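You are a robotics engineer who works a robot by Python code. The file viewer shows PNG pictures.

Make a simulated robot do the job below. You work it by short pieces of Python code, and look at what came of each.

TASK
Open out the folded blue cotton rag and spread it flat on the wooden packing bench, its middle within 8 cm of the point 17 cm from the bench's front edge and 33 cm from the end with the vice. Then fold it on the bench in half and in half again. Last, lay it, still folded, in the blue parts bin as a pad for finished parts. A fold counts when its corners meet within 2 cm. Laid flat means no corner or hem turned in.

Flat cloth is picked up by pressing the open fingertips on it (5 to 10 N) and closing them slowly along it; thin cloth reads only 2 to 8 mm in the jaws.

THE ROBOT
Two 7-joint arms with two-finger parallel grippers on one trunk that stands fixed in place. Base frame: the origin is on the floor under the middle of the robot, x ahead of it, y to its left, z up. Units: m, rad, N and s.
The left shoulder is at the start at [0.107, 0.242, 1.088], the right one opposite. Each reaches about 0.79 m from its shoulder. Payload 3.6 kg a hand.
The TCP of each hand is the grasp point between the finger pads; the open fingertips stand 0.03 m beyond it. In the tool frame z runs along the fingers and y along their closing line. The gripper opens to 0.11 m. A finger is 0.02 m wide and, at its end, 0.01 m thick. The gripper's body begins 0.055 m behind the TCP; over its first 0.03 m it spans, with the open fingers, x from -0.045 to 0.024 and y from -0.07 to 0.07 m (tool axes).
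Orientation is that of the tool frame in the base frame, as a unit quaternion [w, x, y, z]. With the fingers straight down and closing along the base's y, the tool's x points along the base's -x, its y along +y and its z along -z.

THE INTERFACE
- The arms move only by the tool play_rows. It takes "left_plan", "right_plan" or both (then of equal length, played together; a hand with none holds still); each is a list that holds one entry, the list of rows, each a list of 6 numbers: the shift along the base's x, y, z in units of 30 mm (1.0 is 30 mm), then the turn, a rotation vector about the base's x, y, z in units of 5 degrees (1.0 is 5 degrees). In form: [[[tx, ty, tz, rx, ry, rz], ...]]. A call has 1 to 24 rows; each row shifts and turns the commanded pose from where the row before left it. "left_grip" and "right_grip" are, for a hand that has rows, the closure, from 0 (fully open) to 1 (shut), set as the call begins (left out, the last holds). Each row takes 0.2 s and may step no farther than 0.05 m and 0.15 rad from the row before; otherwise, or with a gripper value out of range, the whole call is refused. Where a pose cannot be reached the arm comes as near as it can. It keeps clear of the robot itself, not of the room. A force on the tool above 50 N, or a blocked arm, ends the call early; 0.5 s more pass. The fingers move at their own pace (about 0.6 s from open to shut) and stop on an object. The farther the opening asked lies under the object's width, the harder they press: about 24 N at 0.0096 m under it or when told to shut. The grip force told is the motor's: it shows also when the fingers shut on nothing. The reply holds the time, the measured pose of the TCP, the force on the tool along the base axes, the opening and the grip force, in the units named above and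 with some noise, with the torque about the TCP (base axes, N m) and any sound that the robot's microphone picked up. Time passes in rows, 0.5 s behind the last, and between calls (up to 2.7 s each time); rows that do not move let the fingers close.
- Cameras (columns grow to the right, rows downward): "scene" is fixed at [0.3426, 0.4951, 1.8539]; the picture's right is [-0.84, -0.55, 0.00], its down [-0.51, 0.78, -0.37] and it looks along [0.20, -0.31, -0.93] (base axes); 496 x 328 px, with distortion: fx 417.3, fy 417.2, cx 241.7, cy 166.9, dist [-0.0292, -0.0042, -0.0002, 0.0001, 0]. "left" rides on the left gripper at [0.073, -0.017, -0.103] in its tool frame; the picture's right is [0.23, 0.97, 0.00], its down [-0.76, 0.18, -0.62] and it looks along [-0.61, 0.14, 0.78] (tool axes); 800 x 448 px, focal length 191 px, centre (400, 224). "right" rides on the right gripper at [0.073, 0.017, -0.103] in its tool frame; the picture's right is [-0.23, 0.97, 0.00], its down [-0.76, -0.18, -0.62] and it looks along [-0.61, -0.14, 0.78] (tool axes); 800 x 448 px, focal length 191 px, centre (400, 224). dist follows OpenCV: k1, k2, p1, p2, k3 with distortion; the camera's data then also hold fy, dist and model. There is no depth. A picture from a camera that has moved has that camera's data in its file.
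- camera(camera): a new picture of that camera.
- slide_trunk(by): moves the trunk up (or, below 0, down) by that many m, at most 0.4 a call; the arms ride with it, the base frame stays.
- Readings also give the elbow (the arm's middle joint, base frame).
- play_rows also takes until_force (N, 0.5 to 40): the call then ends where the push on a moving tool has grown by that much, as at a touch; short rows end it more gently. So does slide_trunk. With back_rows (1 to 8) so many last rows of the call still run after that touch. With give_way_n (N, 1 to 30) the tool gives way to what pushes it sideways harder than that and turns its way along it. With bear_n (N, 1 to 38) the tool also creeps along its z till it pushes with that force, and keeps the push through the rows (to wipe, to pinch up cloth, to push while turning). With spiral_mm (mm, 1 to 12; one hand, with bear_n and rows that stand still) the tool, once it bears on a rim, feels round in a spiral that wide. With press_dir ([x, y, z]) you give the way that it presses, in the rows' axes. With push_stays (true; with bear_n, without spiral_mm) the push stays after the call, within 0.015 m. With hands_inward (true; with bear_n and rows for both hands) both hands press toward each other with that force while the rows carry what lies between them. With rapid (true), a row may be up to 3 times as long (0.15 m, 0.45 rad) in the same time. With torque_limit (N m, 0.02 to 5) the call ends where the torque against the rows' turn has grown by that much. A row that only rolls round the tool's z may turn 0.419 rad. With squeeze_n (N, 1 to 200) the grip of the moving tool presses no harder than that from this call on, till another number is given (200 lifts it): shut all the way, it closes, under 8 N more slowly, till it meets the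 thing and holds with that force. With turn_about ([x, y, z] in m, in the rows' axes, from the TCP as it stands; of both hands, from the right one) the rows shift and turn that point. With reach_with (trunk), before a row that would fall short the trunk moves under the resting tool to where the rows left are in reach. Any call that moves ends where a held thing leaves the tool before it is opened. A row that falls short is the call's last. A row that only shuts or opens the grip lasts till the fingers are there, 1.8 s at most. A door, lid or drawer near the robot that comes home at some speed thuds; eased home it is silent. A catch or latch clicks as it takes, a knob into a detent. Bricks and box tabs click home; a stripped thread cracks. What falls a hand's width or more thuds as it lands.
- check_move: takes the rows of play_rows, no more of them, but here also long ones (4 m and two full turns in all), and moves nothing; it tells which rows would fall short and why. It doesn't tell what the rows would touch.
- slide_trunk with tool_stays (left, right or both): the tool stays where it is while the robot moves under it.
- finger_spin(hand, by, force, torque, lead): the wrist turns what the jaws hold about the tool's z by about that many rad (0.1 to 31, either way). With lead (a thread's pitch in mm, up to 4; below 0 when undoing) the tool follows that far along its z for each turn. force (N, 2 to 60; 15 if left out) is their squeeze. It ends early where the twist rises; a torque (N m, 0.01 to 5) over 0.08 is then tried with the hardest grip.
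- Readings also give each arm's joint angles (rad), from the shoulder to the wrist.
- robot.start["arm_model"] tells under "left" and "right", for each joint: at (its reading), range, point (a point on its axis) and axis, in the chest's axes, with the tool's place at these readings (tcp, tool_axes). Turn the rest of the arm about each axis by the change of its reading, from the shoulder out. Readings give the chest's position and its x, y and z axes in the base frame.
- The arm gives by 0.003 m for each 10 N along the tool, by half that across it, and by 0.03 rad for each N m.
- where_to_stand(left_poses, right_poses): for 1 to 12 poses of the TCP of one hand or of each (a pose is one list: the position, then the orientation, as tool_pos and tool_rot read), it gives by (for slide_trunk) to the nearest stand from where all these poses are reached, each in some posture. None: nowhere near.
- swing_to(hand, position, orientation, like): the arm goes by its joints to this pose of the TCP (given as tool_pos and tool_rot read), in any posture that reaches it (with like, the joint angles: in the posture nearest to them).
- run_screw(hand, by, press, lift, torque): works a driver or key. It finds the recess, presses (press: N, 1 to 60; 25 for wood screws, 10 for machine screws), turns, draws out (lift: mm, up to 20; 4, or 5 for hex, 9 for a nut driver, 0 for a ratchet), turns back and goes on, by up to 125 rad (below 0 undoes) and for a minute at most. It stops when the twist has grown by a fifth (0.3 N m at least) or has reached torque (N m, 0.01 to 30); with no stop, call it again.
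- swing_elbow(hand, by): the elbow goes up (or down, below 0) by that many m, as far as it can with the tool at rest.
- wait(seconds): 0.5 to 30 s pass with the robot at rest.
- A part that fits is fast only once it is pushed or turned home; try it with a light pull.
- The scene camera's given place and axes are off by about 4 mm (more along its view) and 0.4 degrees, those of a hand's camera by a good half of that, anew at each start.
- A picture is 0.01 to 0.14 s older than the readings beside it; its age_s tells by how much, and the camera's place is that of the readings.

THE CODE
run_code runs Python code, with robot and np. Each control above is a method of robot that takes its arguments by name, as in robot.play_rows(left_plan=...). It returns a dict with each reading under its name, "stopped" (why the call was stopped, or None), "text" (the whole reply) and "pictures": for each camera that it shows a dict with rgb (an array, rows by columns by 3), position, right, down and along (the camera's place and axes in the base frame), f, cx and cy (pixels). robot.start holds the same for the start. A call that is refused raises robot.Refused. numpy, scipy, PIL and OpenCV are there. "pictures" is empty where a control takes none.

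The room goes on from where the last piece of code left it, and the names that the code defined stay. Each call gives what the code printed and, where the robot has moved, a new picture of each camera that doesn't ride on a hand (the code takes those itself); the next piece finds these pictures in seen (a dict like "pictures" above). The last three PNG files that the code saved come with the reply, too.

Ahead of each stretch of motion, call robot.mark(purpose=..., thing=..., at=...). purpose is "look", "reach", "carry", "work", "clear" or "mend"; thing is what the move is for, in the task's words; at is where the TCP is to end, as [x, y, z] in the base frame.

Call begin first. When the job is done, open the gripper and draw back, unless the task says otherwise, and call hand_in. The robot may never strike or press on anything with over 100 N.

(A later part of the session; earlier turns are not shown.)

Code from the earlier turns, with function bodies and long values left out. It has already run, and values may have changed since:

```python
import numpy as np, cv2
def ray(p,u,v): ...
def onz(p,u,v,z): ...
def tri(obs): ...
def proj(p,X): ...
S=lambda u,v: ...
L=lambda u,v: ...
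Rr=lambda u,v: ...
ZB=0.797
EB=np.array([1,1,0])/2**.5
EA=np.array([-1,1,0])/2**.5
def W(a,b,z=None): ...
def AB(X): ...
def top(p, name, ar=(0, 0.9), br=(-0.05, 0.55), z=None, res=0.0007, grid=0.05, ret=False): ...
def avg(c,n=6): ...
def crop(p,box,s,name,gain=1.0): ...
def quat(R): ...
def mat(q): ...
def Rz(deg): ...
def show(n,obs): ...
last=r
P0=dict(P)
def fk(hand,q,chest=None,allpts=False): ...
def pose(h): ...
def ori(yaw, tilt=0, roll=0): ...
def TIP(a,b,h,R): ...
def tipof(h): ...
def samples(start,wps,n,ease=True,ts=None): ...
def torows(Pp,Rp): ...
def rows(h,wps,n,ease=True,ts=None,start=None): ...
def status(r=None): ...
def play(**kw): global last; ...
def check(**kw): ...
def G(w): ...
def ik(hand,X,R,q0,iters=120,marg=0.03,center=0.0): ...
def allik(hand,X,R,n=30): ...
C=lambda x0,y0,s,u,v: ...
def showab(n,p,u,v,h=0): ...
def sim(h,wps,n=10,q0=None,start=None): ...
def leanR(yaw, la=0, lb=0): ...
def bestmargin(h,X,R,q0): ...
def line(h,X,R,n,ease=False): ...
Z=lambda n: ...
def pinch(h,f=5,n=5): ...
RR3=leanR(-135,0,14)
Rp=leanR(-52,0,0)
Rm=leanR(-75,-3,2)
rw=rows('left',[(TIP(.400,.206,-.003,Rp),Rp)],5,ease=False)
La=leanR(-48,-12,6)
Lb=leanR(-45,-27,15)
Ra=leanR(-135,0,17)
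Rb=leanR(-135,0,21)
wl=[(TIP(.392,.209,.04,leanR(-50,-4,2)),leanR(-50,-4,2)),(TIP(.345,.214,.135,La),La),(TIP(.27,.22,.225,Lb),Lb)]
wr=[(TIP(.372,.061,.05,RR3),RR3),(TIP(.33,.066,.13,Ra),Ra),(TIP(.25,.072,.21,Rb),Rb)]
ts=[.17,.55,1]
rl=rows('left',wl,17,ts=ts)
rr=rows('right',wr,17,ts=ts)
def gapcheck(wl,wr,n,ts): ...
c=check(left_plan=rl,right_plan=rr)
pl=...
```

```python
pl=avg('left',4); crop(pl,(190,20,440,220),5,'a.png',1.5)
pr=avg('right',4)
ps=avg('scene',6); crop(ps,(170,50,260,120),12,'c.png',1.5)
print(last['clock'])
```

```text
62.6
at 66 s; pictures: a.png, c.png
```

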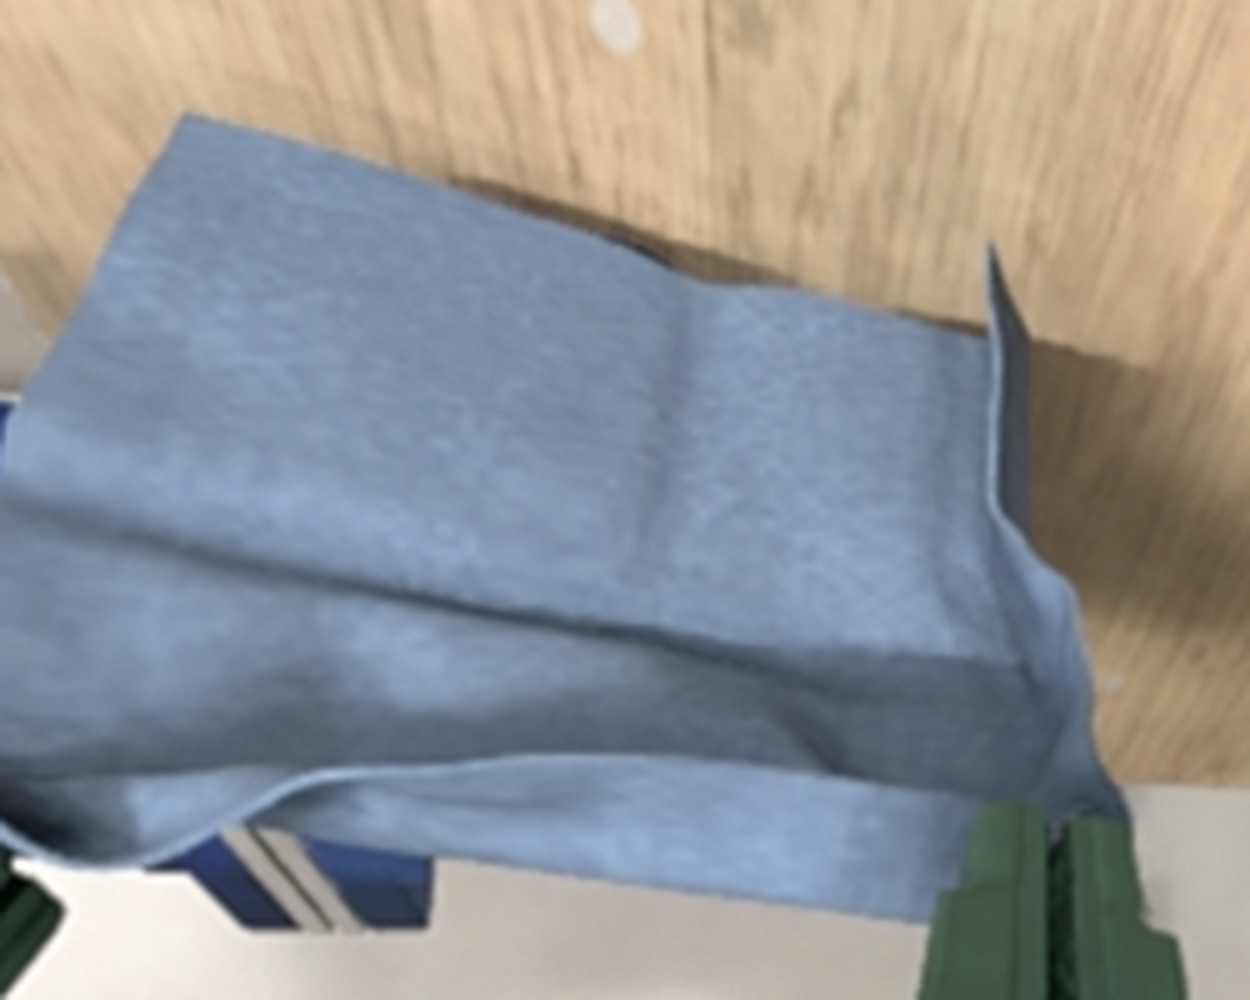

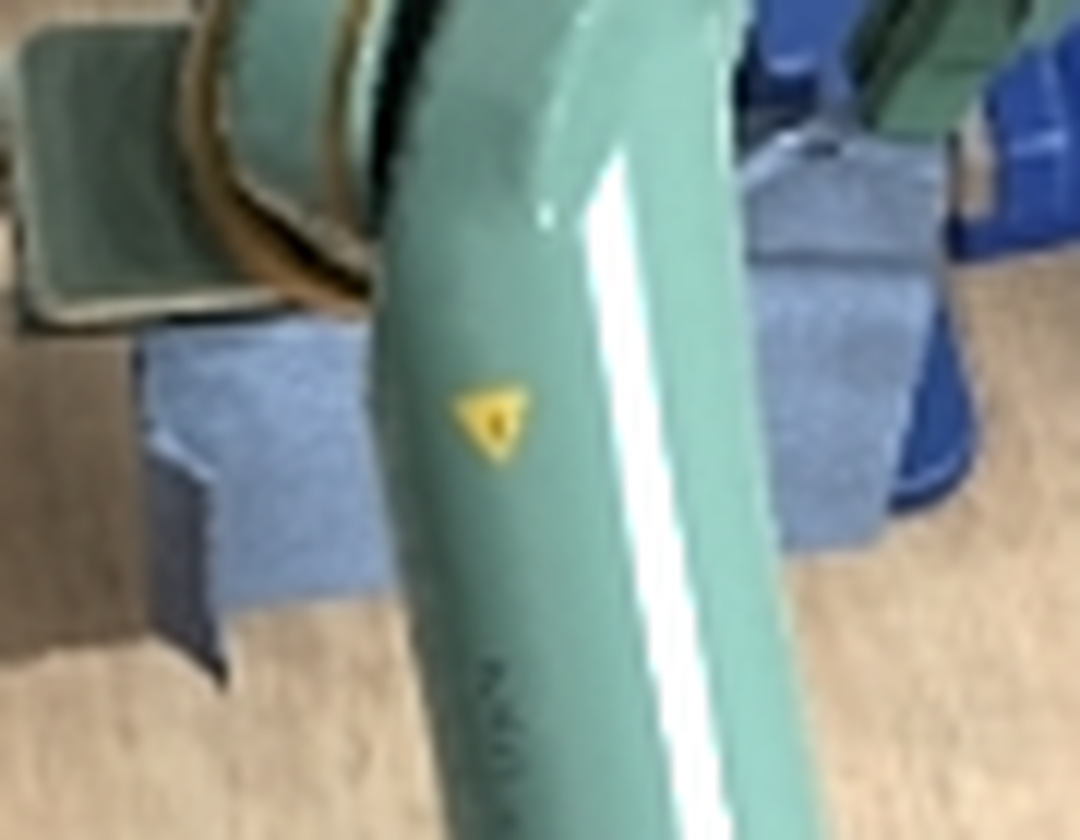

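```python
OFFS=np.array([0,0,0.])
# scene camera bias: seen points lie about 6 mm too far in b and 5 mm too near in a; correct its position
def fixs(p):
    q=dict(p); q['position']=np.array(p['position'])+0.006*EA-0.007*EB; return q
psf=fixs(ps)
showab('spot scene',fixs(P0['scene']),*C(205,100,16,205,185),0.003)
show('near bottom',[(pl,*C(190,20,5,186,113)),(psf,*C(170,50,12,880,540))])
show('far bottom tip',[(pl,*C(190,20,5,991,242)),(psf,*C(170,50,12,225,690))])
show('far bottom crease',[(pl,*C(190,20,5,1030,340)),(psf,*C(170,50,12,150,625))])
show('far edge kink',[(pl,*C(190,20,5,997,510)),(psf,*C(170,50,12,212,478))])
print(AB(pl['position']),pl['position'][2]-ZB)
```

```text
spot scene [0.2685 0.1528]
near bottom [ 0.67  -0.029  0.84 ] ab [0.254 0.075] h 0.043 [0.0001, 0.0001]
far bottom tip [0.768 0.094 0.857] ab [0.271 0.231] h 0.06 [0.0, 0.0]
far bottom crease [0.792 0.09  0.857] ab [0.252 0.245] h 0.06 [0.0006, 0.0006]
far edge kink [0.767 0.084 0.934] ab [0.266 0.224] h 0.137 [0.0002, 0.0002]
[0.39435345 0.17387756] 0.29910000000000003
at 66 s; pictures: none, as the robot has not moved
```

```python
L1=leanR(-45,-29,19); L2=leanR(-45,-24,14)
R1=leanR(-135,0,24); R2=leanR(-135,0,22)
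wl=[(TIP(.247,.258,.185,L1),L1),(TIP(.250,.26,.163,L1),L1),(TIP(.292,.26,.125,L2),L2)]
wr=[(TIP(.228,.110,.185,R1),R1),(TIP(.231,.112,.165,R1),R1),(TIP(.271,.112,.126,R2),R2)]
ts=[.5,.68,1]
rl=rows('left',wl,16,ts=ts); rr=rows('right',wr,16,ts=ts)
gapcheck(wl,wr,16,ts)
c=check(left_plan=rl,right_plan=rr)
if 'short' not in c['text']:
    robot.mark(purpose='work',thing='blue cotton rag: lay its free edge on the bench',at=wl[-1][0].round(3).tolist())
    play(left_plan=rl,right_plan=rr); status()
    pl=avg('left',2); crop(pl,(170,20,470,260),4,'a.png',1.5)
    pr=avg('right',2); crop(pr,(200,0,650,300),3,'b.png',1.5)
    ps=avg('scene',4); crop(ps,(150,50,290,170),8,'c.png',1.5)
```

```text
gap [0.15  0.15  0.15  0.15  0.15  0.149 0.149 0.149 0.149 0.149 0.149 0.149
 0.149 0.149 0.149 0.149 0.149]
check: every row is in reach
left tip [0.2917 0.2595 0.1241] F [0.4, 0.9, 0.2] w 0.0024 gf 13.8 q [2.485, 0.389, -1.443, 1.157, 2.143, -1.871, 0.602]
right tip [0.2703 0.1121 0.125 ] F [0.1, 0.0, -0.6] w 0.0018 gf 13.6 q [2.52, 0.199, -1.41, 1.213, -1.976, 1.895, -0.307]
clock 70.1 stopped None [] chest [0.1823, -0.0017, 0.8954]
at 71 s; pictures: scene, a.png, b.png, c.png
```

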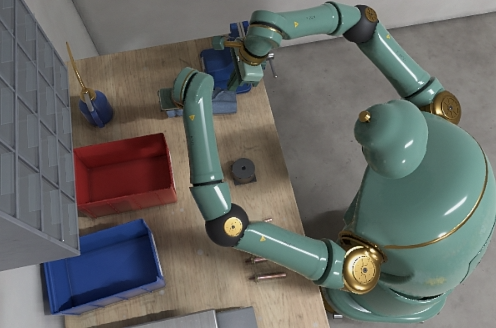

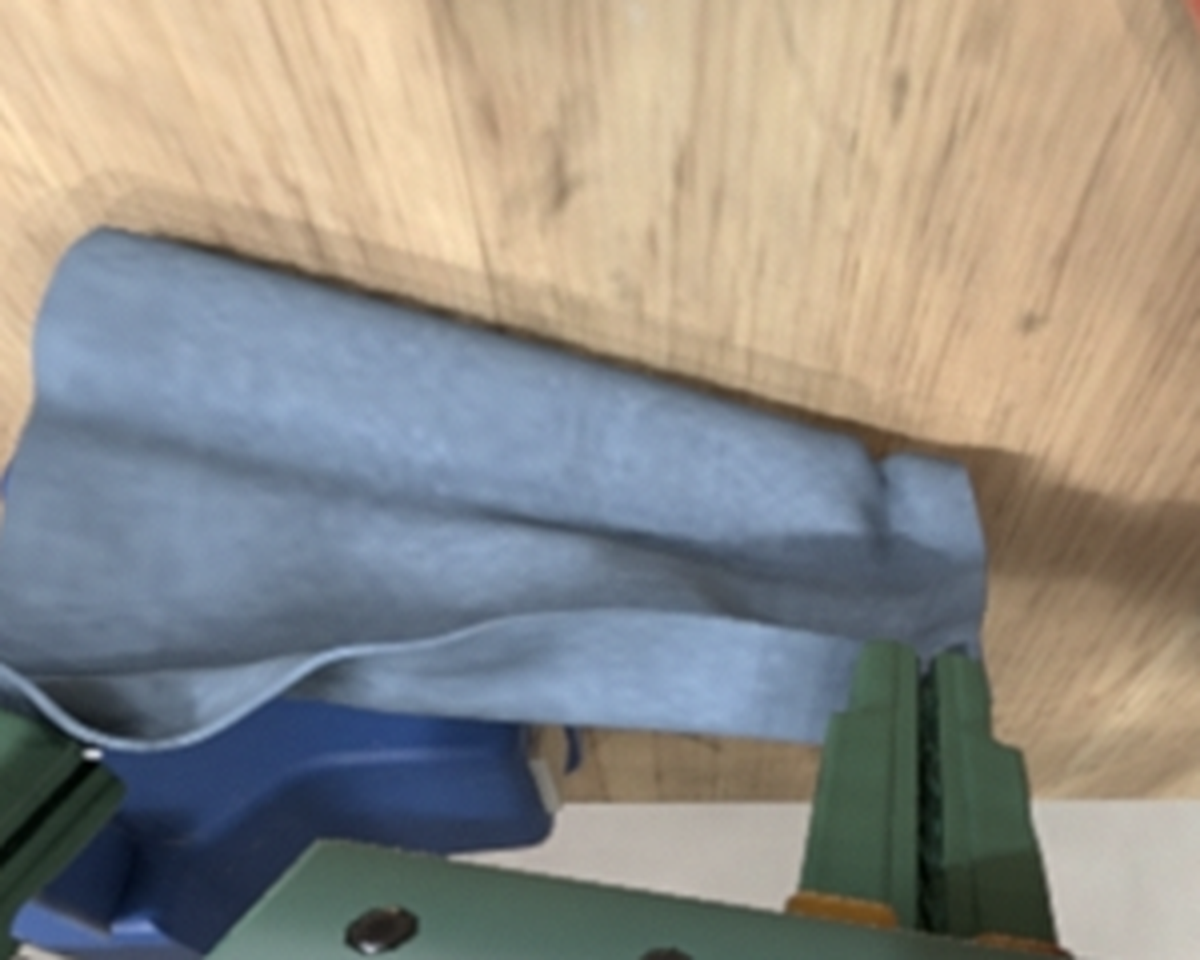

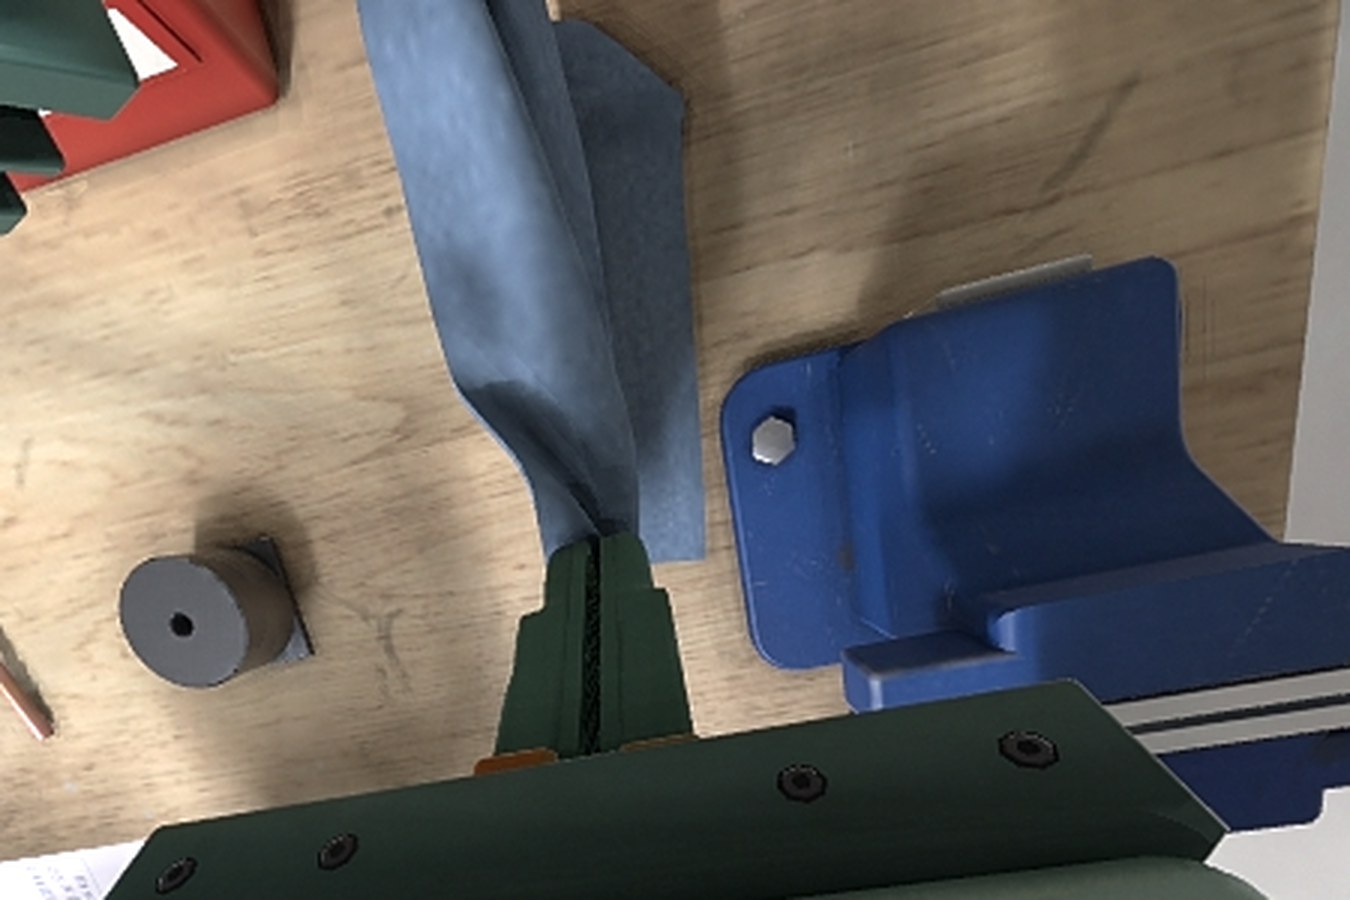

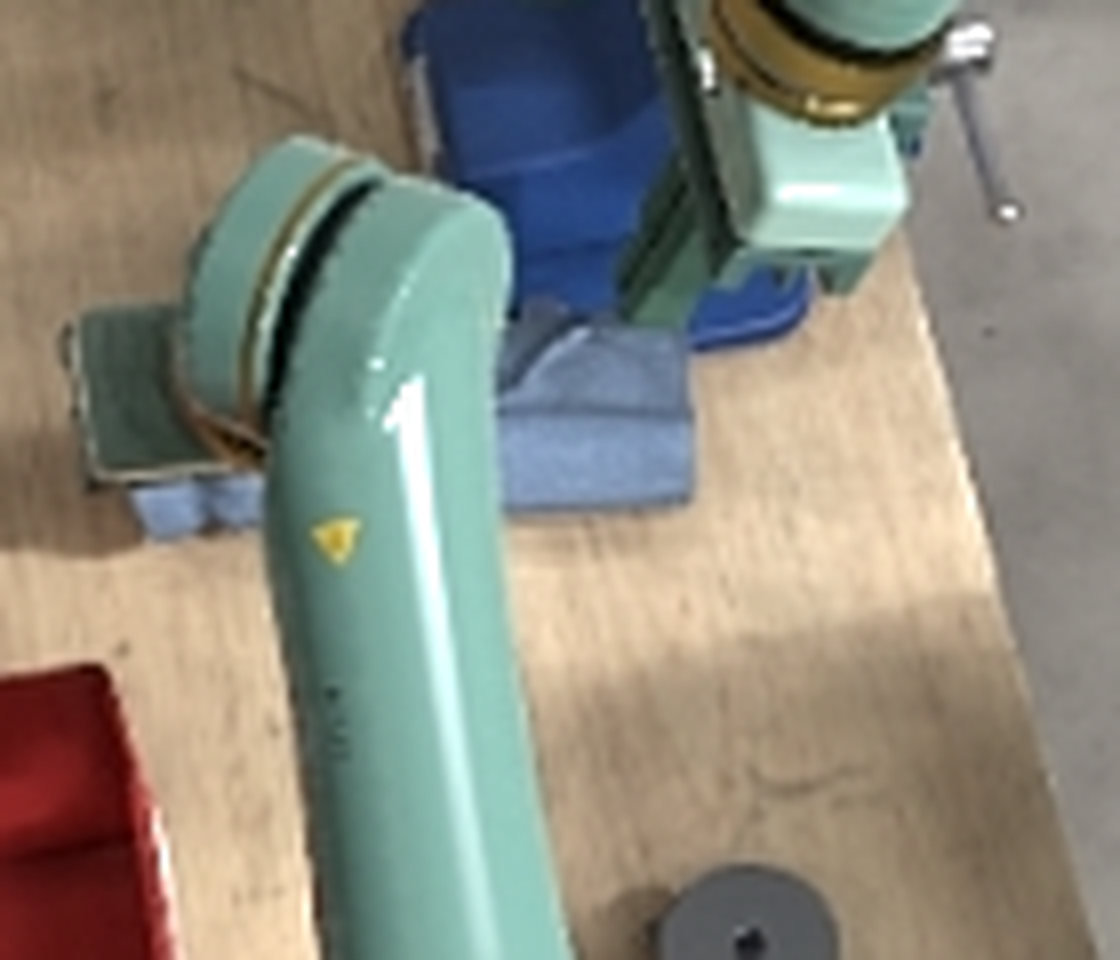

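```python
pr=avg('right',6); crop(pr,(360,0,460,80),12,'b.png',2.2)
top(pr,'t.png',ar=(.18,.36),br=(0.08,.34),z=ZB+.004,res=0.00025,grid=0.02)
pl=avg('left',6); crop(pl,(360,110,440,200),12,'a.png',1.7)
```

```text
at 71 s; pictures: b.png, t.png, a.png
```

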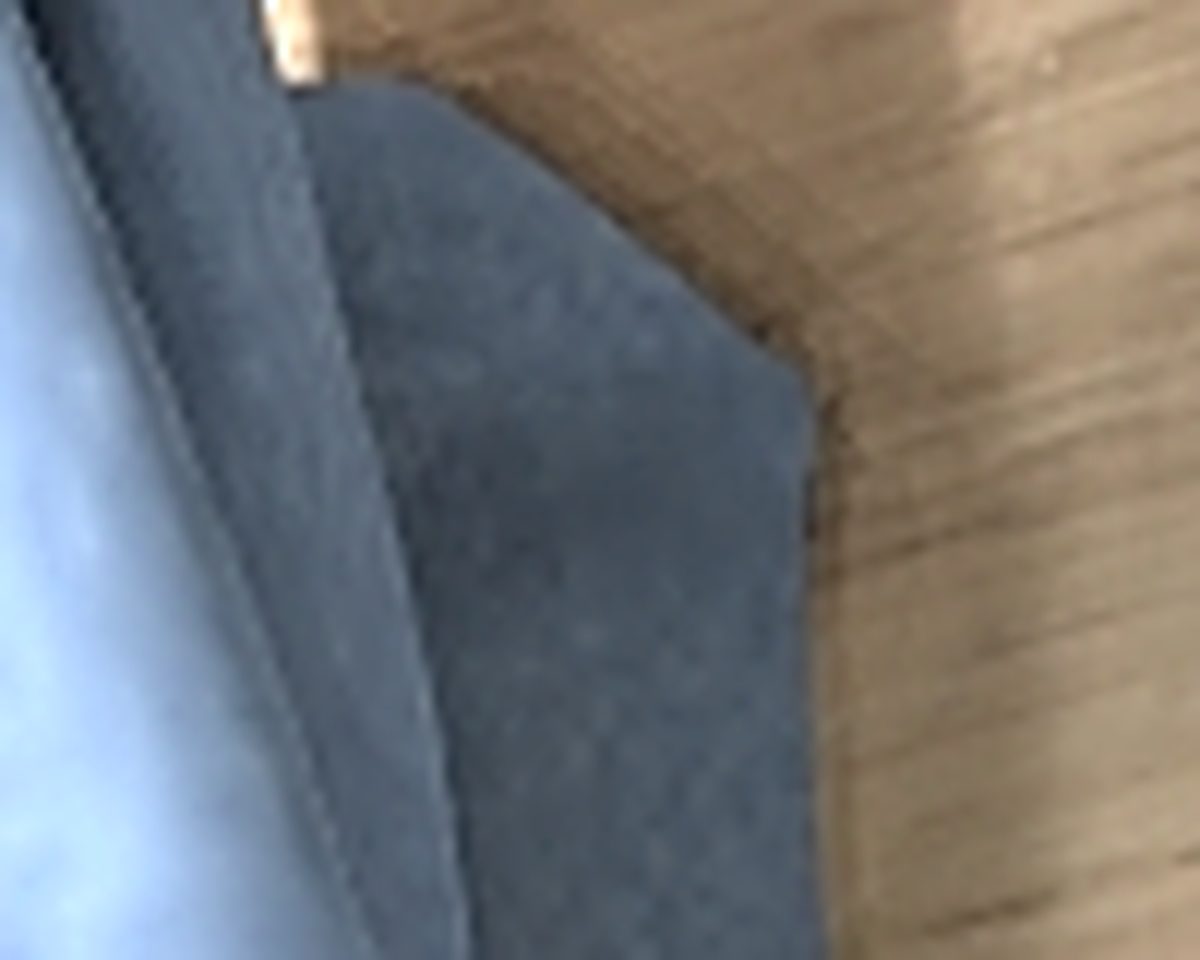

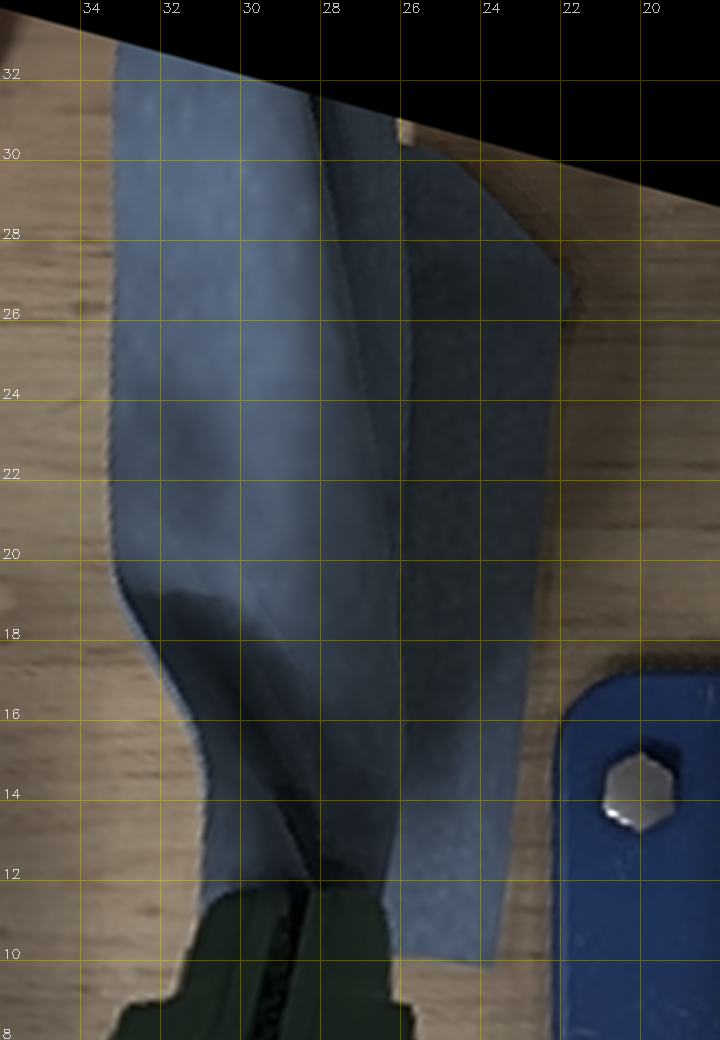

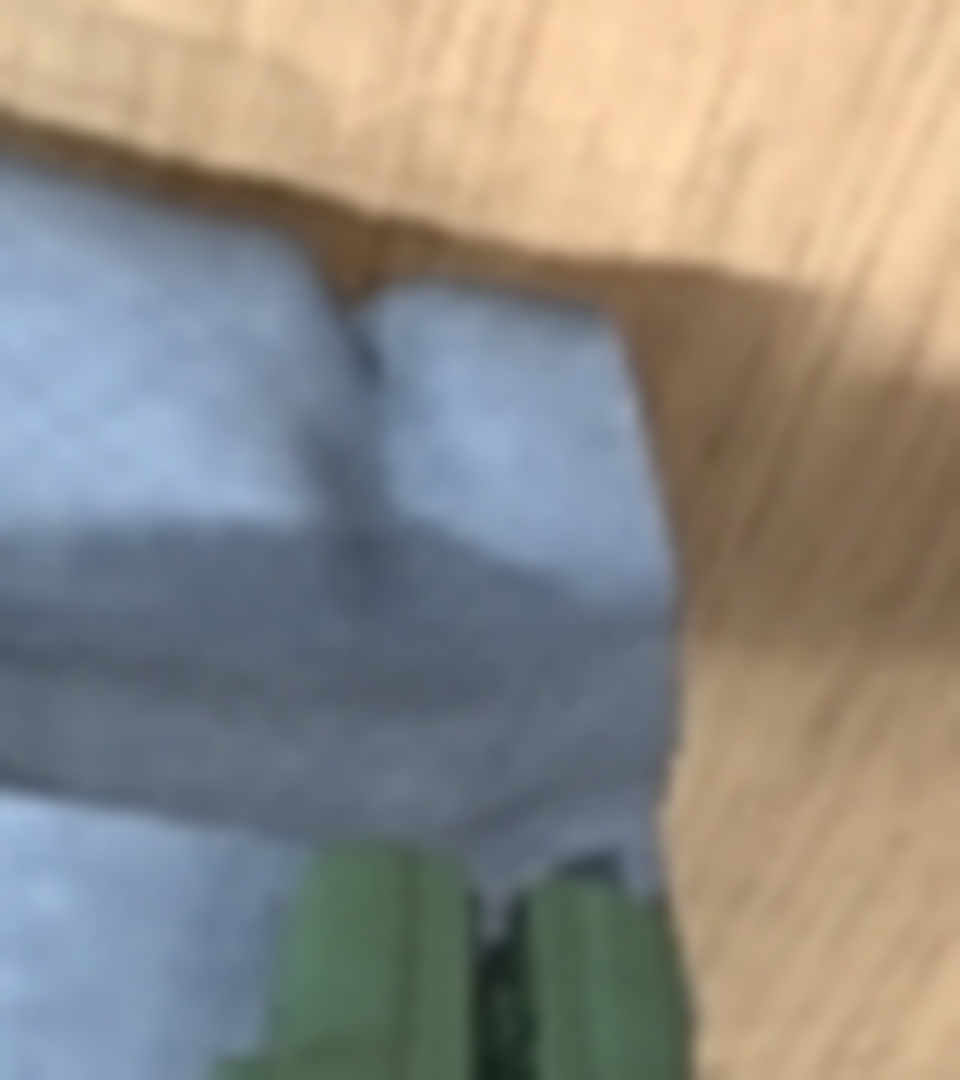

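```python
L3=leanR(-45,-22,11); R3=leanR(-135,0,20)
wl=[(TIP(.306,.24,.13,L2),L2),(TIP(.316,.21,.128,L3),L3)]
wr=[(TIP(.275,.093,.132,R2),R2),(TIP(.283,.064,.128,R3),R3)]
ts=[.45,1]
rl=rows('left',wl,7,ts=ts); rr=rows('right',wr,7,ts=ts)
gapcheck(wl,wr,7,ts)
c=check(left_plan=rl,right_plan=rr)
if 'short' not in c['text']:
    robot.mark(purpose='work',thing='blue cotton rag: draw it to roll out the tucked corner',at=wl[-1][0].round(3).tolist())
    play(left_plan=rl,right_plan=rr); status()
    pl=avg('left',2); crop(pl,(170,20,470,260),4,'a.png',1.5)
    pr=avg('right',4); crop(pr,(300,0,520,220),5,'b.png',1.9)
    top(pr,'t.png',ar=(.18,.36),br=(0.02,.30),z=ZB+.004,res=0.00028,grid=0.02)
```

```text
gap [0.149 0.149 0.15  0.15  0.151 0.15  0.15  0.15 ]
check: every row is in reach
left tip [0.3194 0.2115 0.1287] F [0.2, -0.5, 0.7] w 0.0024 gf 13.9 q [2.541, 0.44, -1.484, 1.342, 2.279, -1.923, 0.77]
right tip [0.2832 0.0644 0.1291] F [0.1, 0.1, -0.3] w 0.0018 gf 13.5 q [2.522, 0.312, -1.377, 1.428, -1.983, 1.974, -0.234]
clock 72.4 stopped None [] chest [0.1803, 0.0009, 0.8992]
at 73 s; pictures: scene, a.png, b.png, t.png
```

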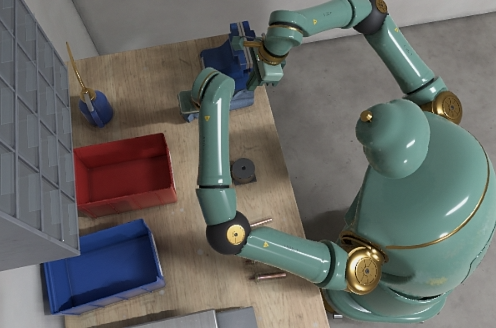

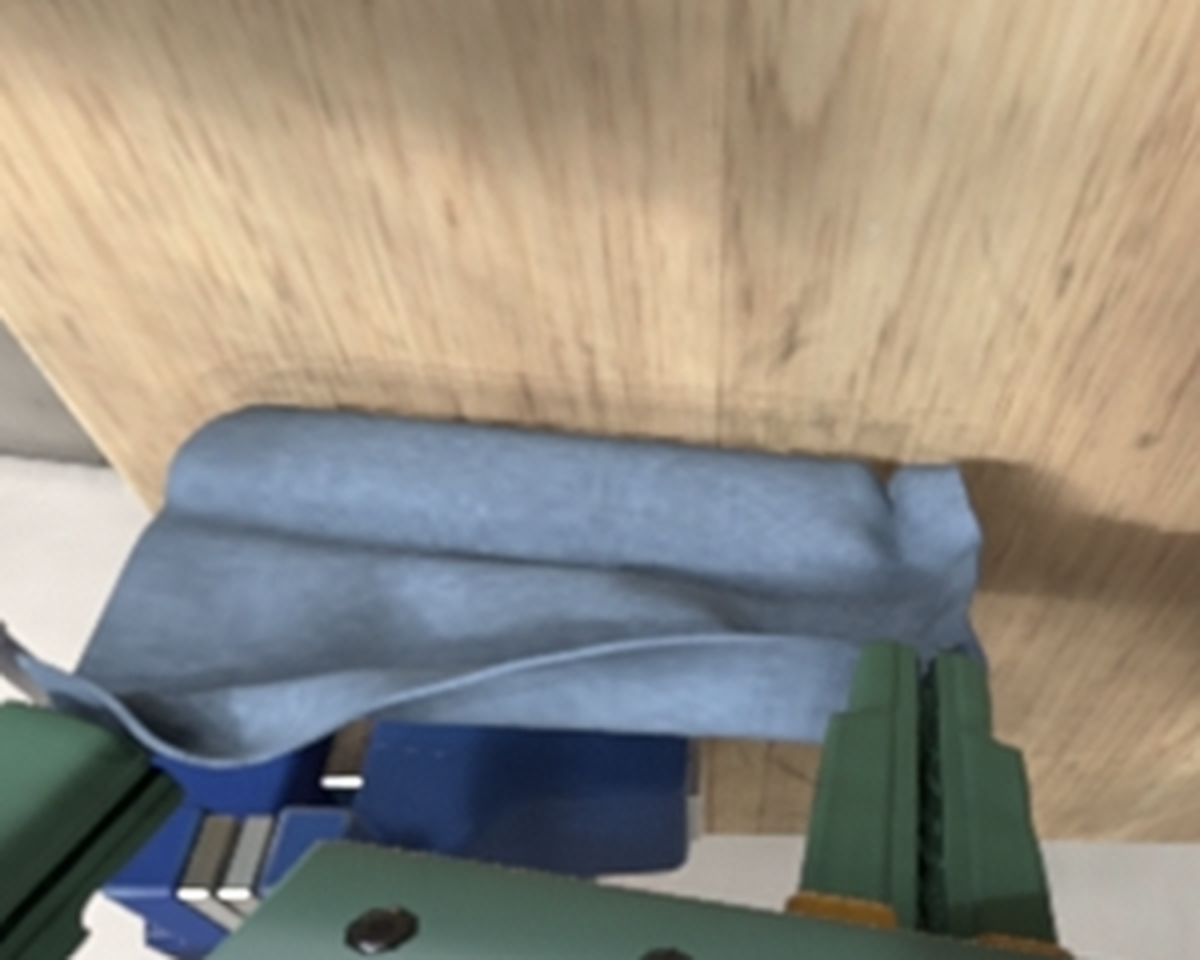

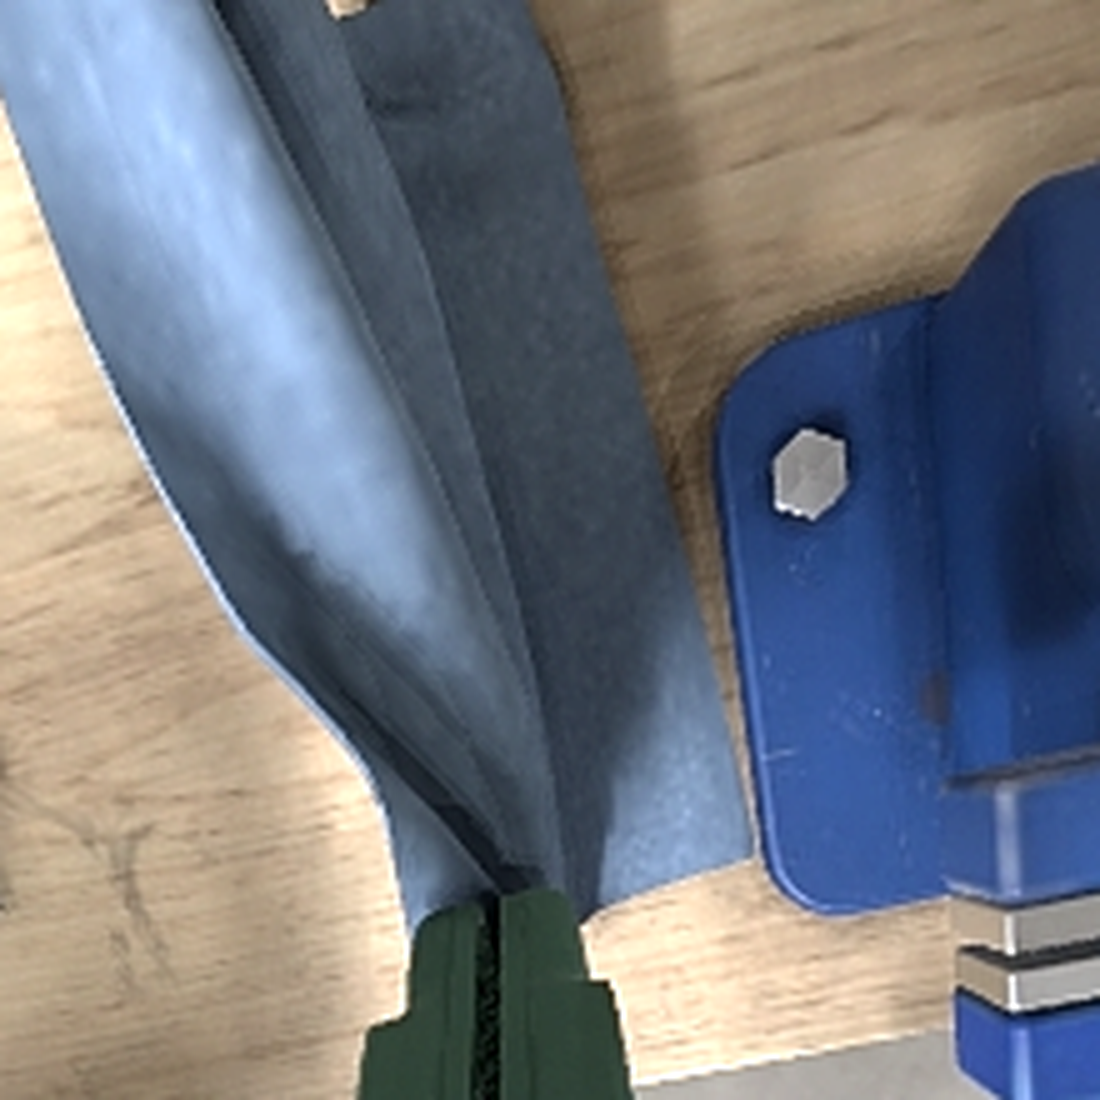

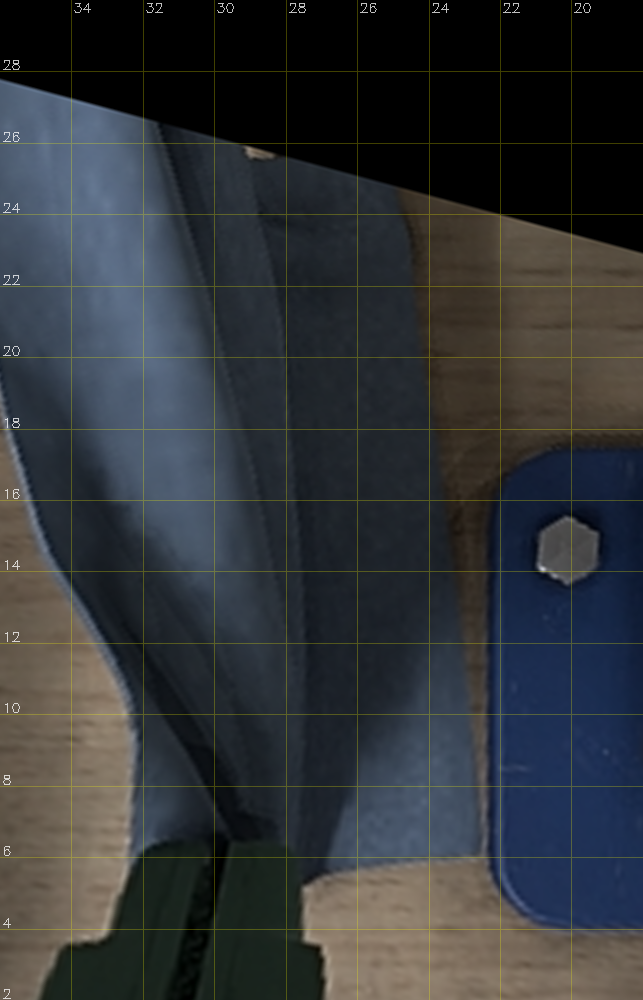

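```python
L4=leanR(-45,-15,8); L5=leanR(-45,-6,5); R4=leanR(-135,0,17); R5=leanR(-135,0,13)
wl=[(TIP(.355,.224,.075,L4),L4),(TIP(.413,.221,.024,L5),L5)]
wr=[(TIP(.343,.075,.078,R4),R4),(TIP(.394,.073,.026,R5),R5)]
ts=[.48,1]
rl=rows('left',wl,12,ts=ts); rr=rows('right',wr,12,ts=ts)
gapcheck(wl,wr,12,ts)
c=check(left_plan=rl,right_plan=rr)
if 'short' not in c['text']:
    robot.mark(purpose='work',thing='blue cotton rag: spread it flat',at=wl[-1][0].round(3).tolist())
    play(left_plan=rl,right_plan=rr); status()
    pl=avg('left',3); pr=avg('right',3); ps=fixs(avg('scene',5))
    top(pl,'a.png',ar=(.18,.50),br=(0.0,.32),z=ZB+.004,res=0.00035,grid=0.02)
    top(pr,'b.png',ar=(.18,.50),br=(0.0,.32),z=ZB+.004,res=0.00035,grid=0.02)
    top(ps,'c.png',ar=(.18,.50),br=(0.0,.32),z=ZB+.004,res=0.00035,grid=0.02)
```

```text
gap [0.151 0.151 0.15  0.15  0.149 0.149 0.15  0.15  0.15  0.15  0.149 0.149
 0.149]
check: every row is in reach
left tip [0.4112 0.2186 0.0232] F [-0.3, -0.5, 0.1] w 0.0024 gf 14.4 q [2.461, 0.641, -1.62, 1.593, 2.436, -2.021, 0.843]
right tip [0.3937 0.0728 0.0254] F [0.2, -0.2, 0.2] w 0.0018 gf 13.1 q [2.363, 0.11, -1.403, 1.607, -2.073, 1.932, 0.122]
clock 75.6 stopped None [] chest [0.1805, 0.0009, 0.8995]
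at 76 s; pictures: scene, a.png, b.png, c.png
```

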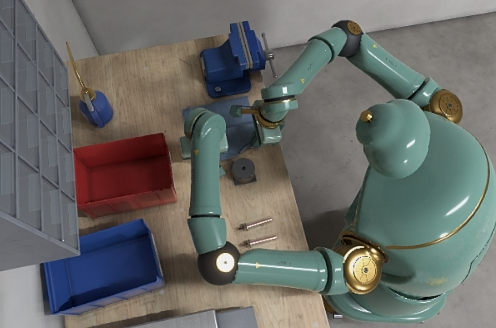

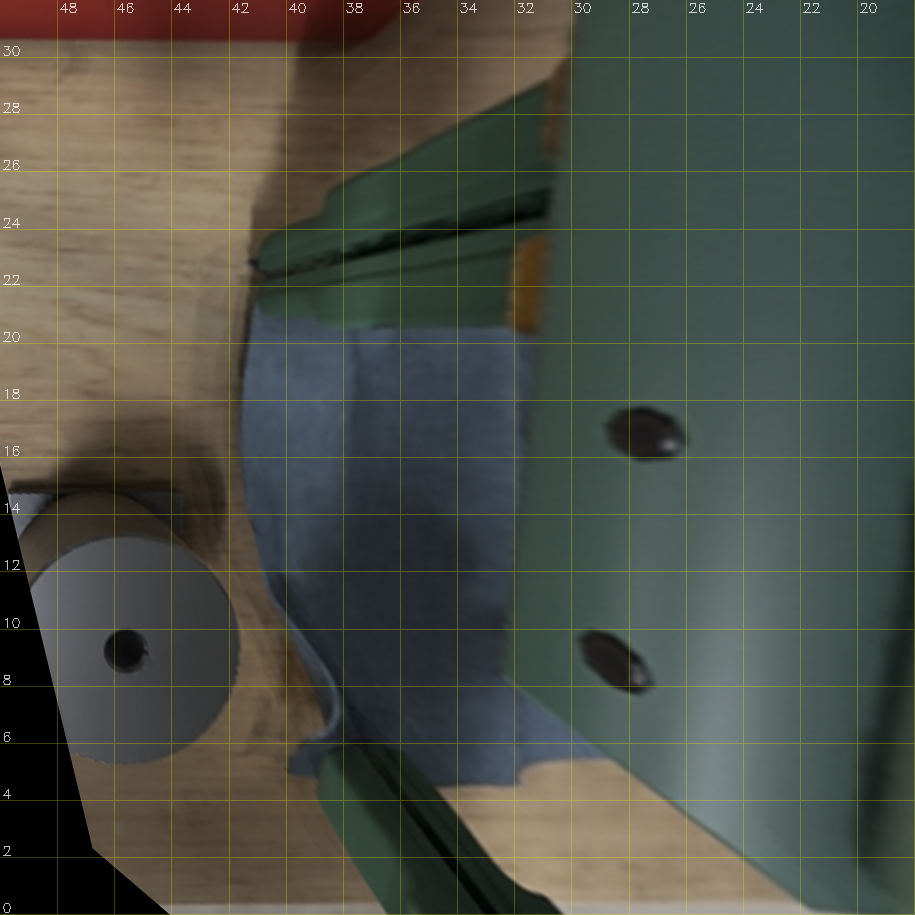

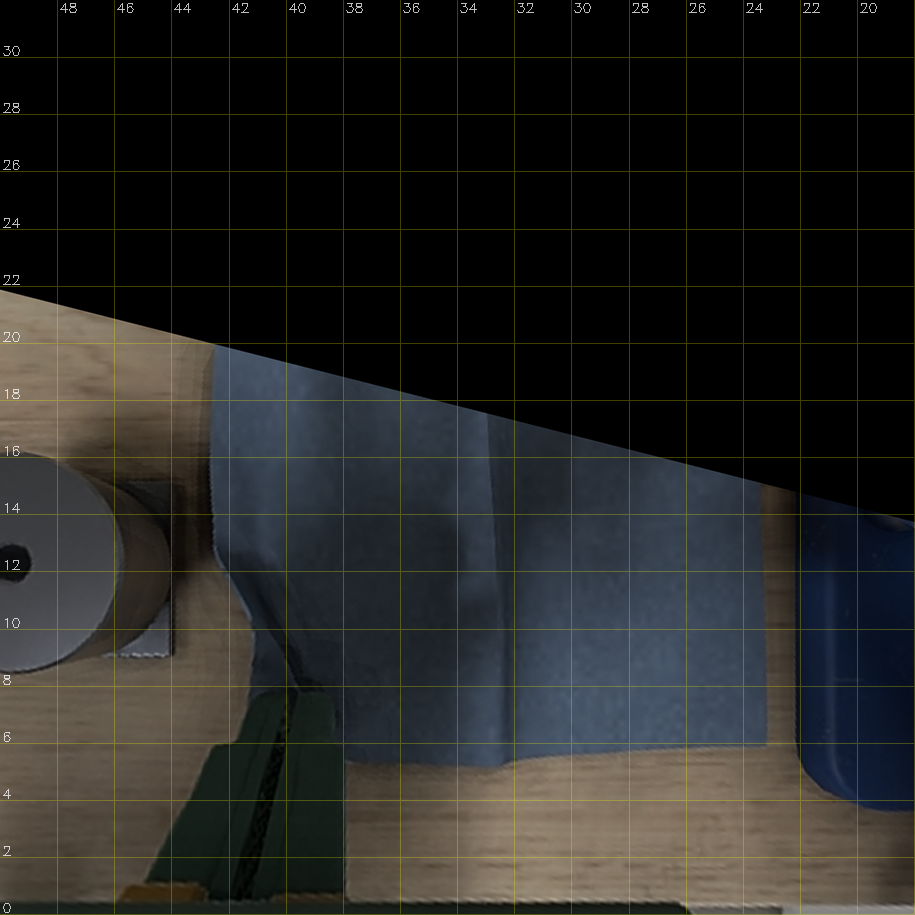

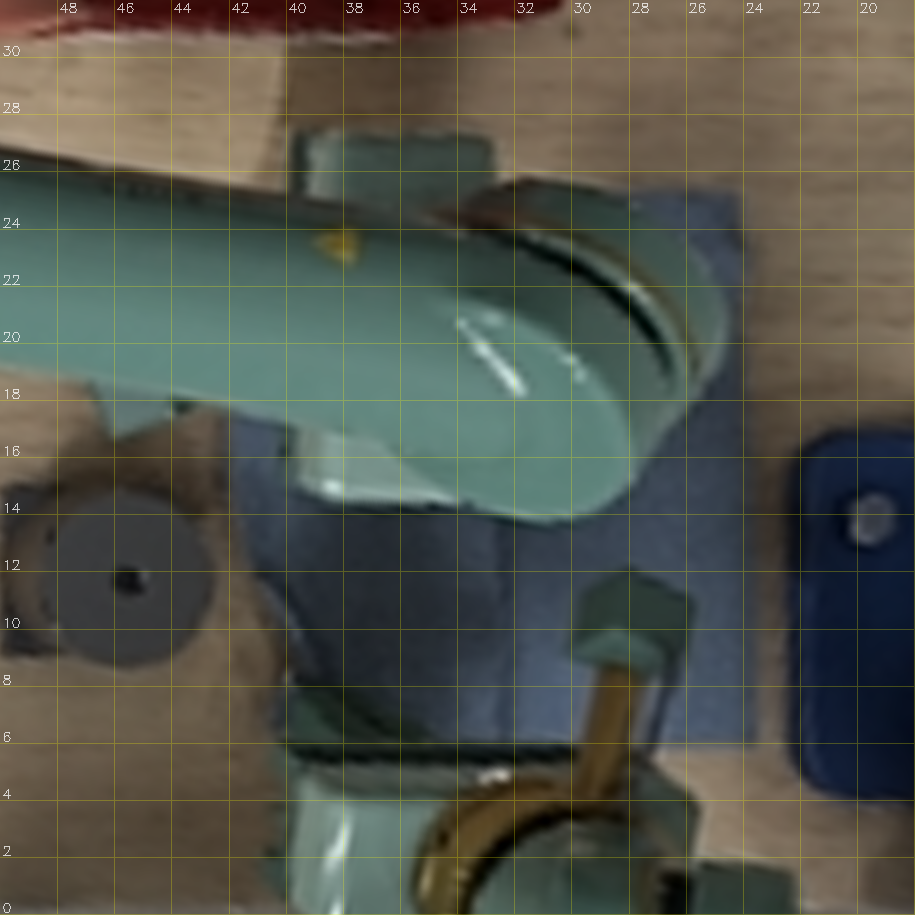

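```python
L6=leanR(-45,-1,0); R6=leanR(-135,-1,11)
wl=[(TIP(.421,.220,.0072,L6),L6)]; wr=[(TIP(.399,.072,.0085,R6),R6)]
rl=rows('left',wl,4); rr=rows('right',wr,4)
c=check(left_plan=rl,right_plan=rr)
if 'short' not in c['text']:
    robot.mark(purpose='work',thing='blue cotton rag: set the corners down and smooth them',at=wl[-1][0].round(3).tolist())
    play(left_plan=rl,right_plan=rr); status()
    play(left_plan=Z(3),right_plan=Z(3),bear_n=3); status()
    pl=avg('left',2); crop(pl,(200,90,560,290),4,'a.png',1.6)
    pr=avg('right',2); crop(pr,(240,0,600,260),4,'b.png',1.7)
```

```text
check: every row is in reach
left tip [0.422  0.2209 0.0072] F [0.0, -0.1, 1.0] w 0.0024 gf 13.4 q [2.442, 0.628, -1.656, 1.517, 2.55, -2.077, 0.813]
right tip [0.399  0.0724 0.0092] F [0.2, -0.3, 0.9] w 0.0018 gf 13.3 q [2.353, 0.084, -1.436, 1.602, -2.08, 1.934, 0.124]
clock 77.3 stopped None [] chest [0.1805, 0.0009, 0.8995]
left tip [0.4224 0.2216 0.0055] F [-0.1, -0.1, 0.3] w 0.0024 gf 14.2 q [2.435, 0.63, -1.655, 1.52, 2.541, -2.072, 0.812]
right tip [0.3994 0.0737 0.0065] F [-1.1, 0.5, 0.7] w 0.0018 gf 13.6 q [2.349, 0.082, -1.44, 1.602, -2.082, 1.93, 0.127]
clock 78.3 stopped None [] chest [0.1801, 0.0008, 0.8997]
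at 78 s; pictures: scene, a.png, b.png
```

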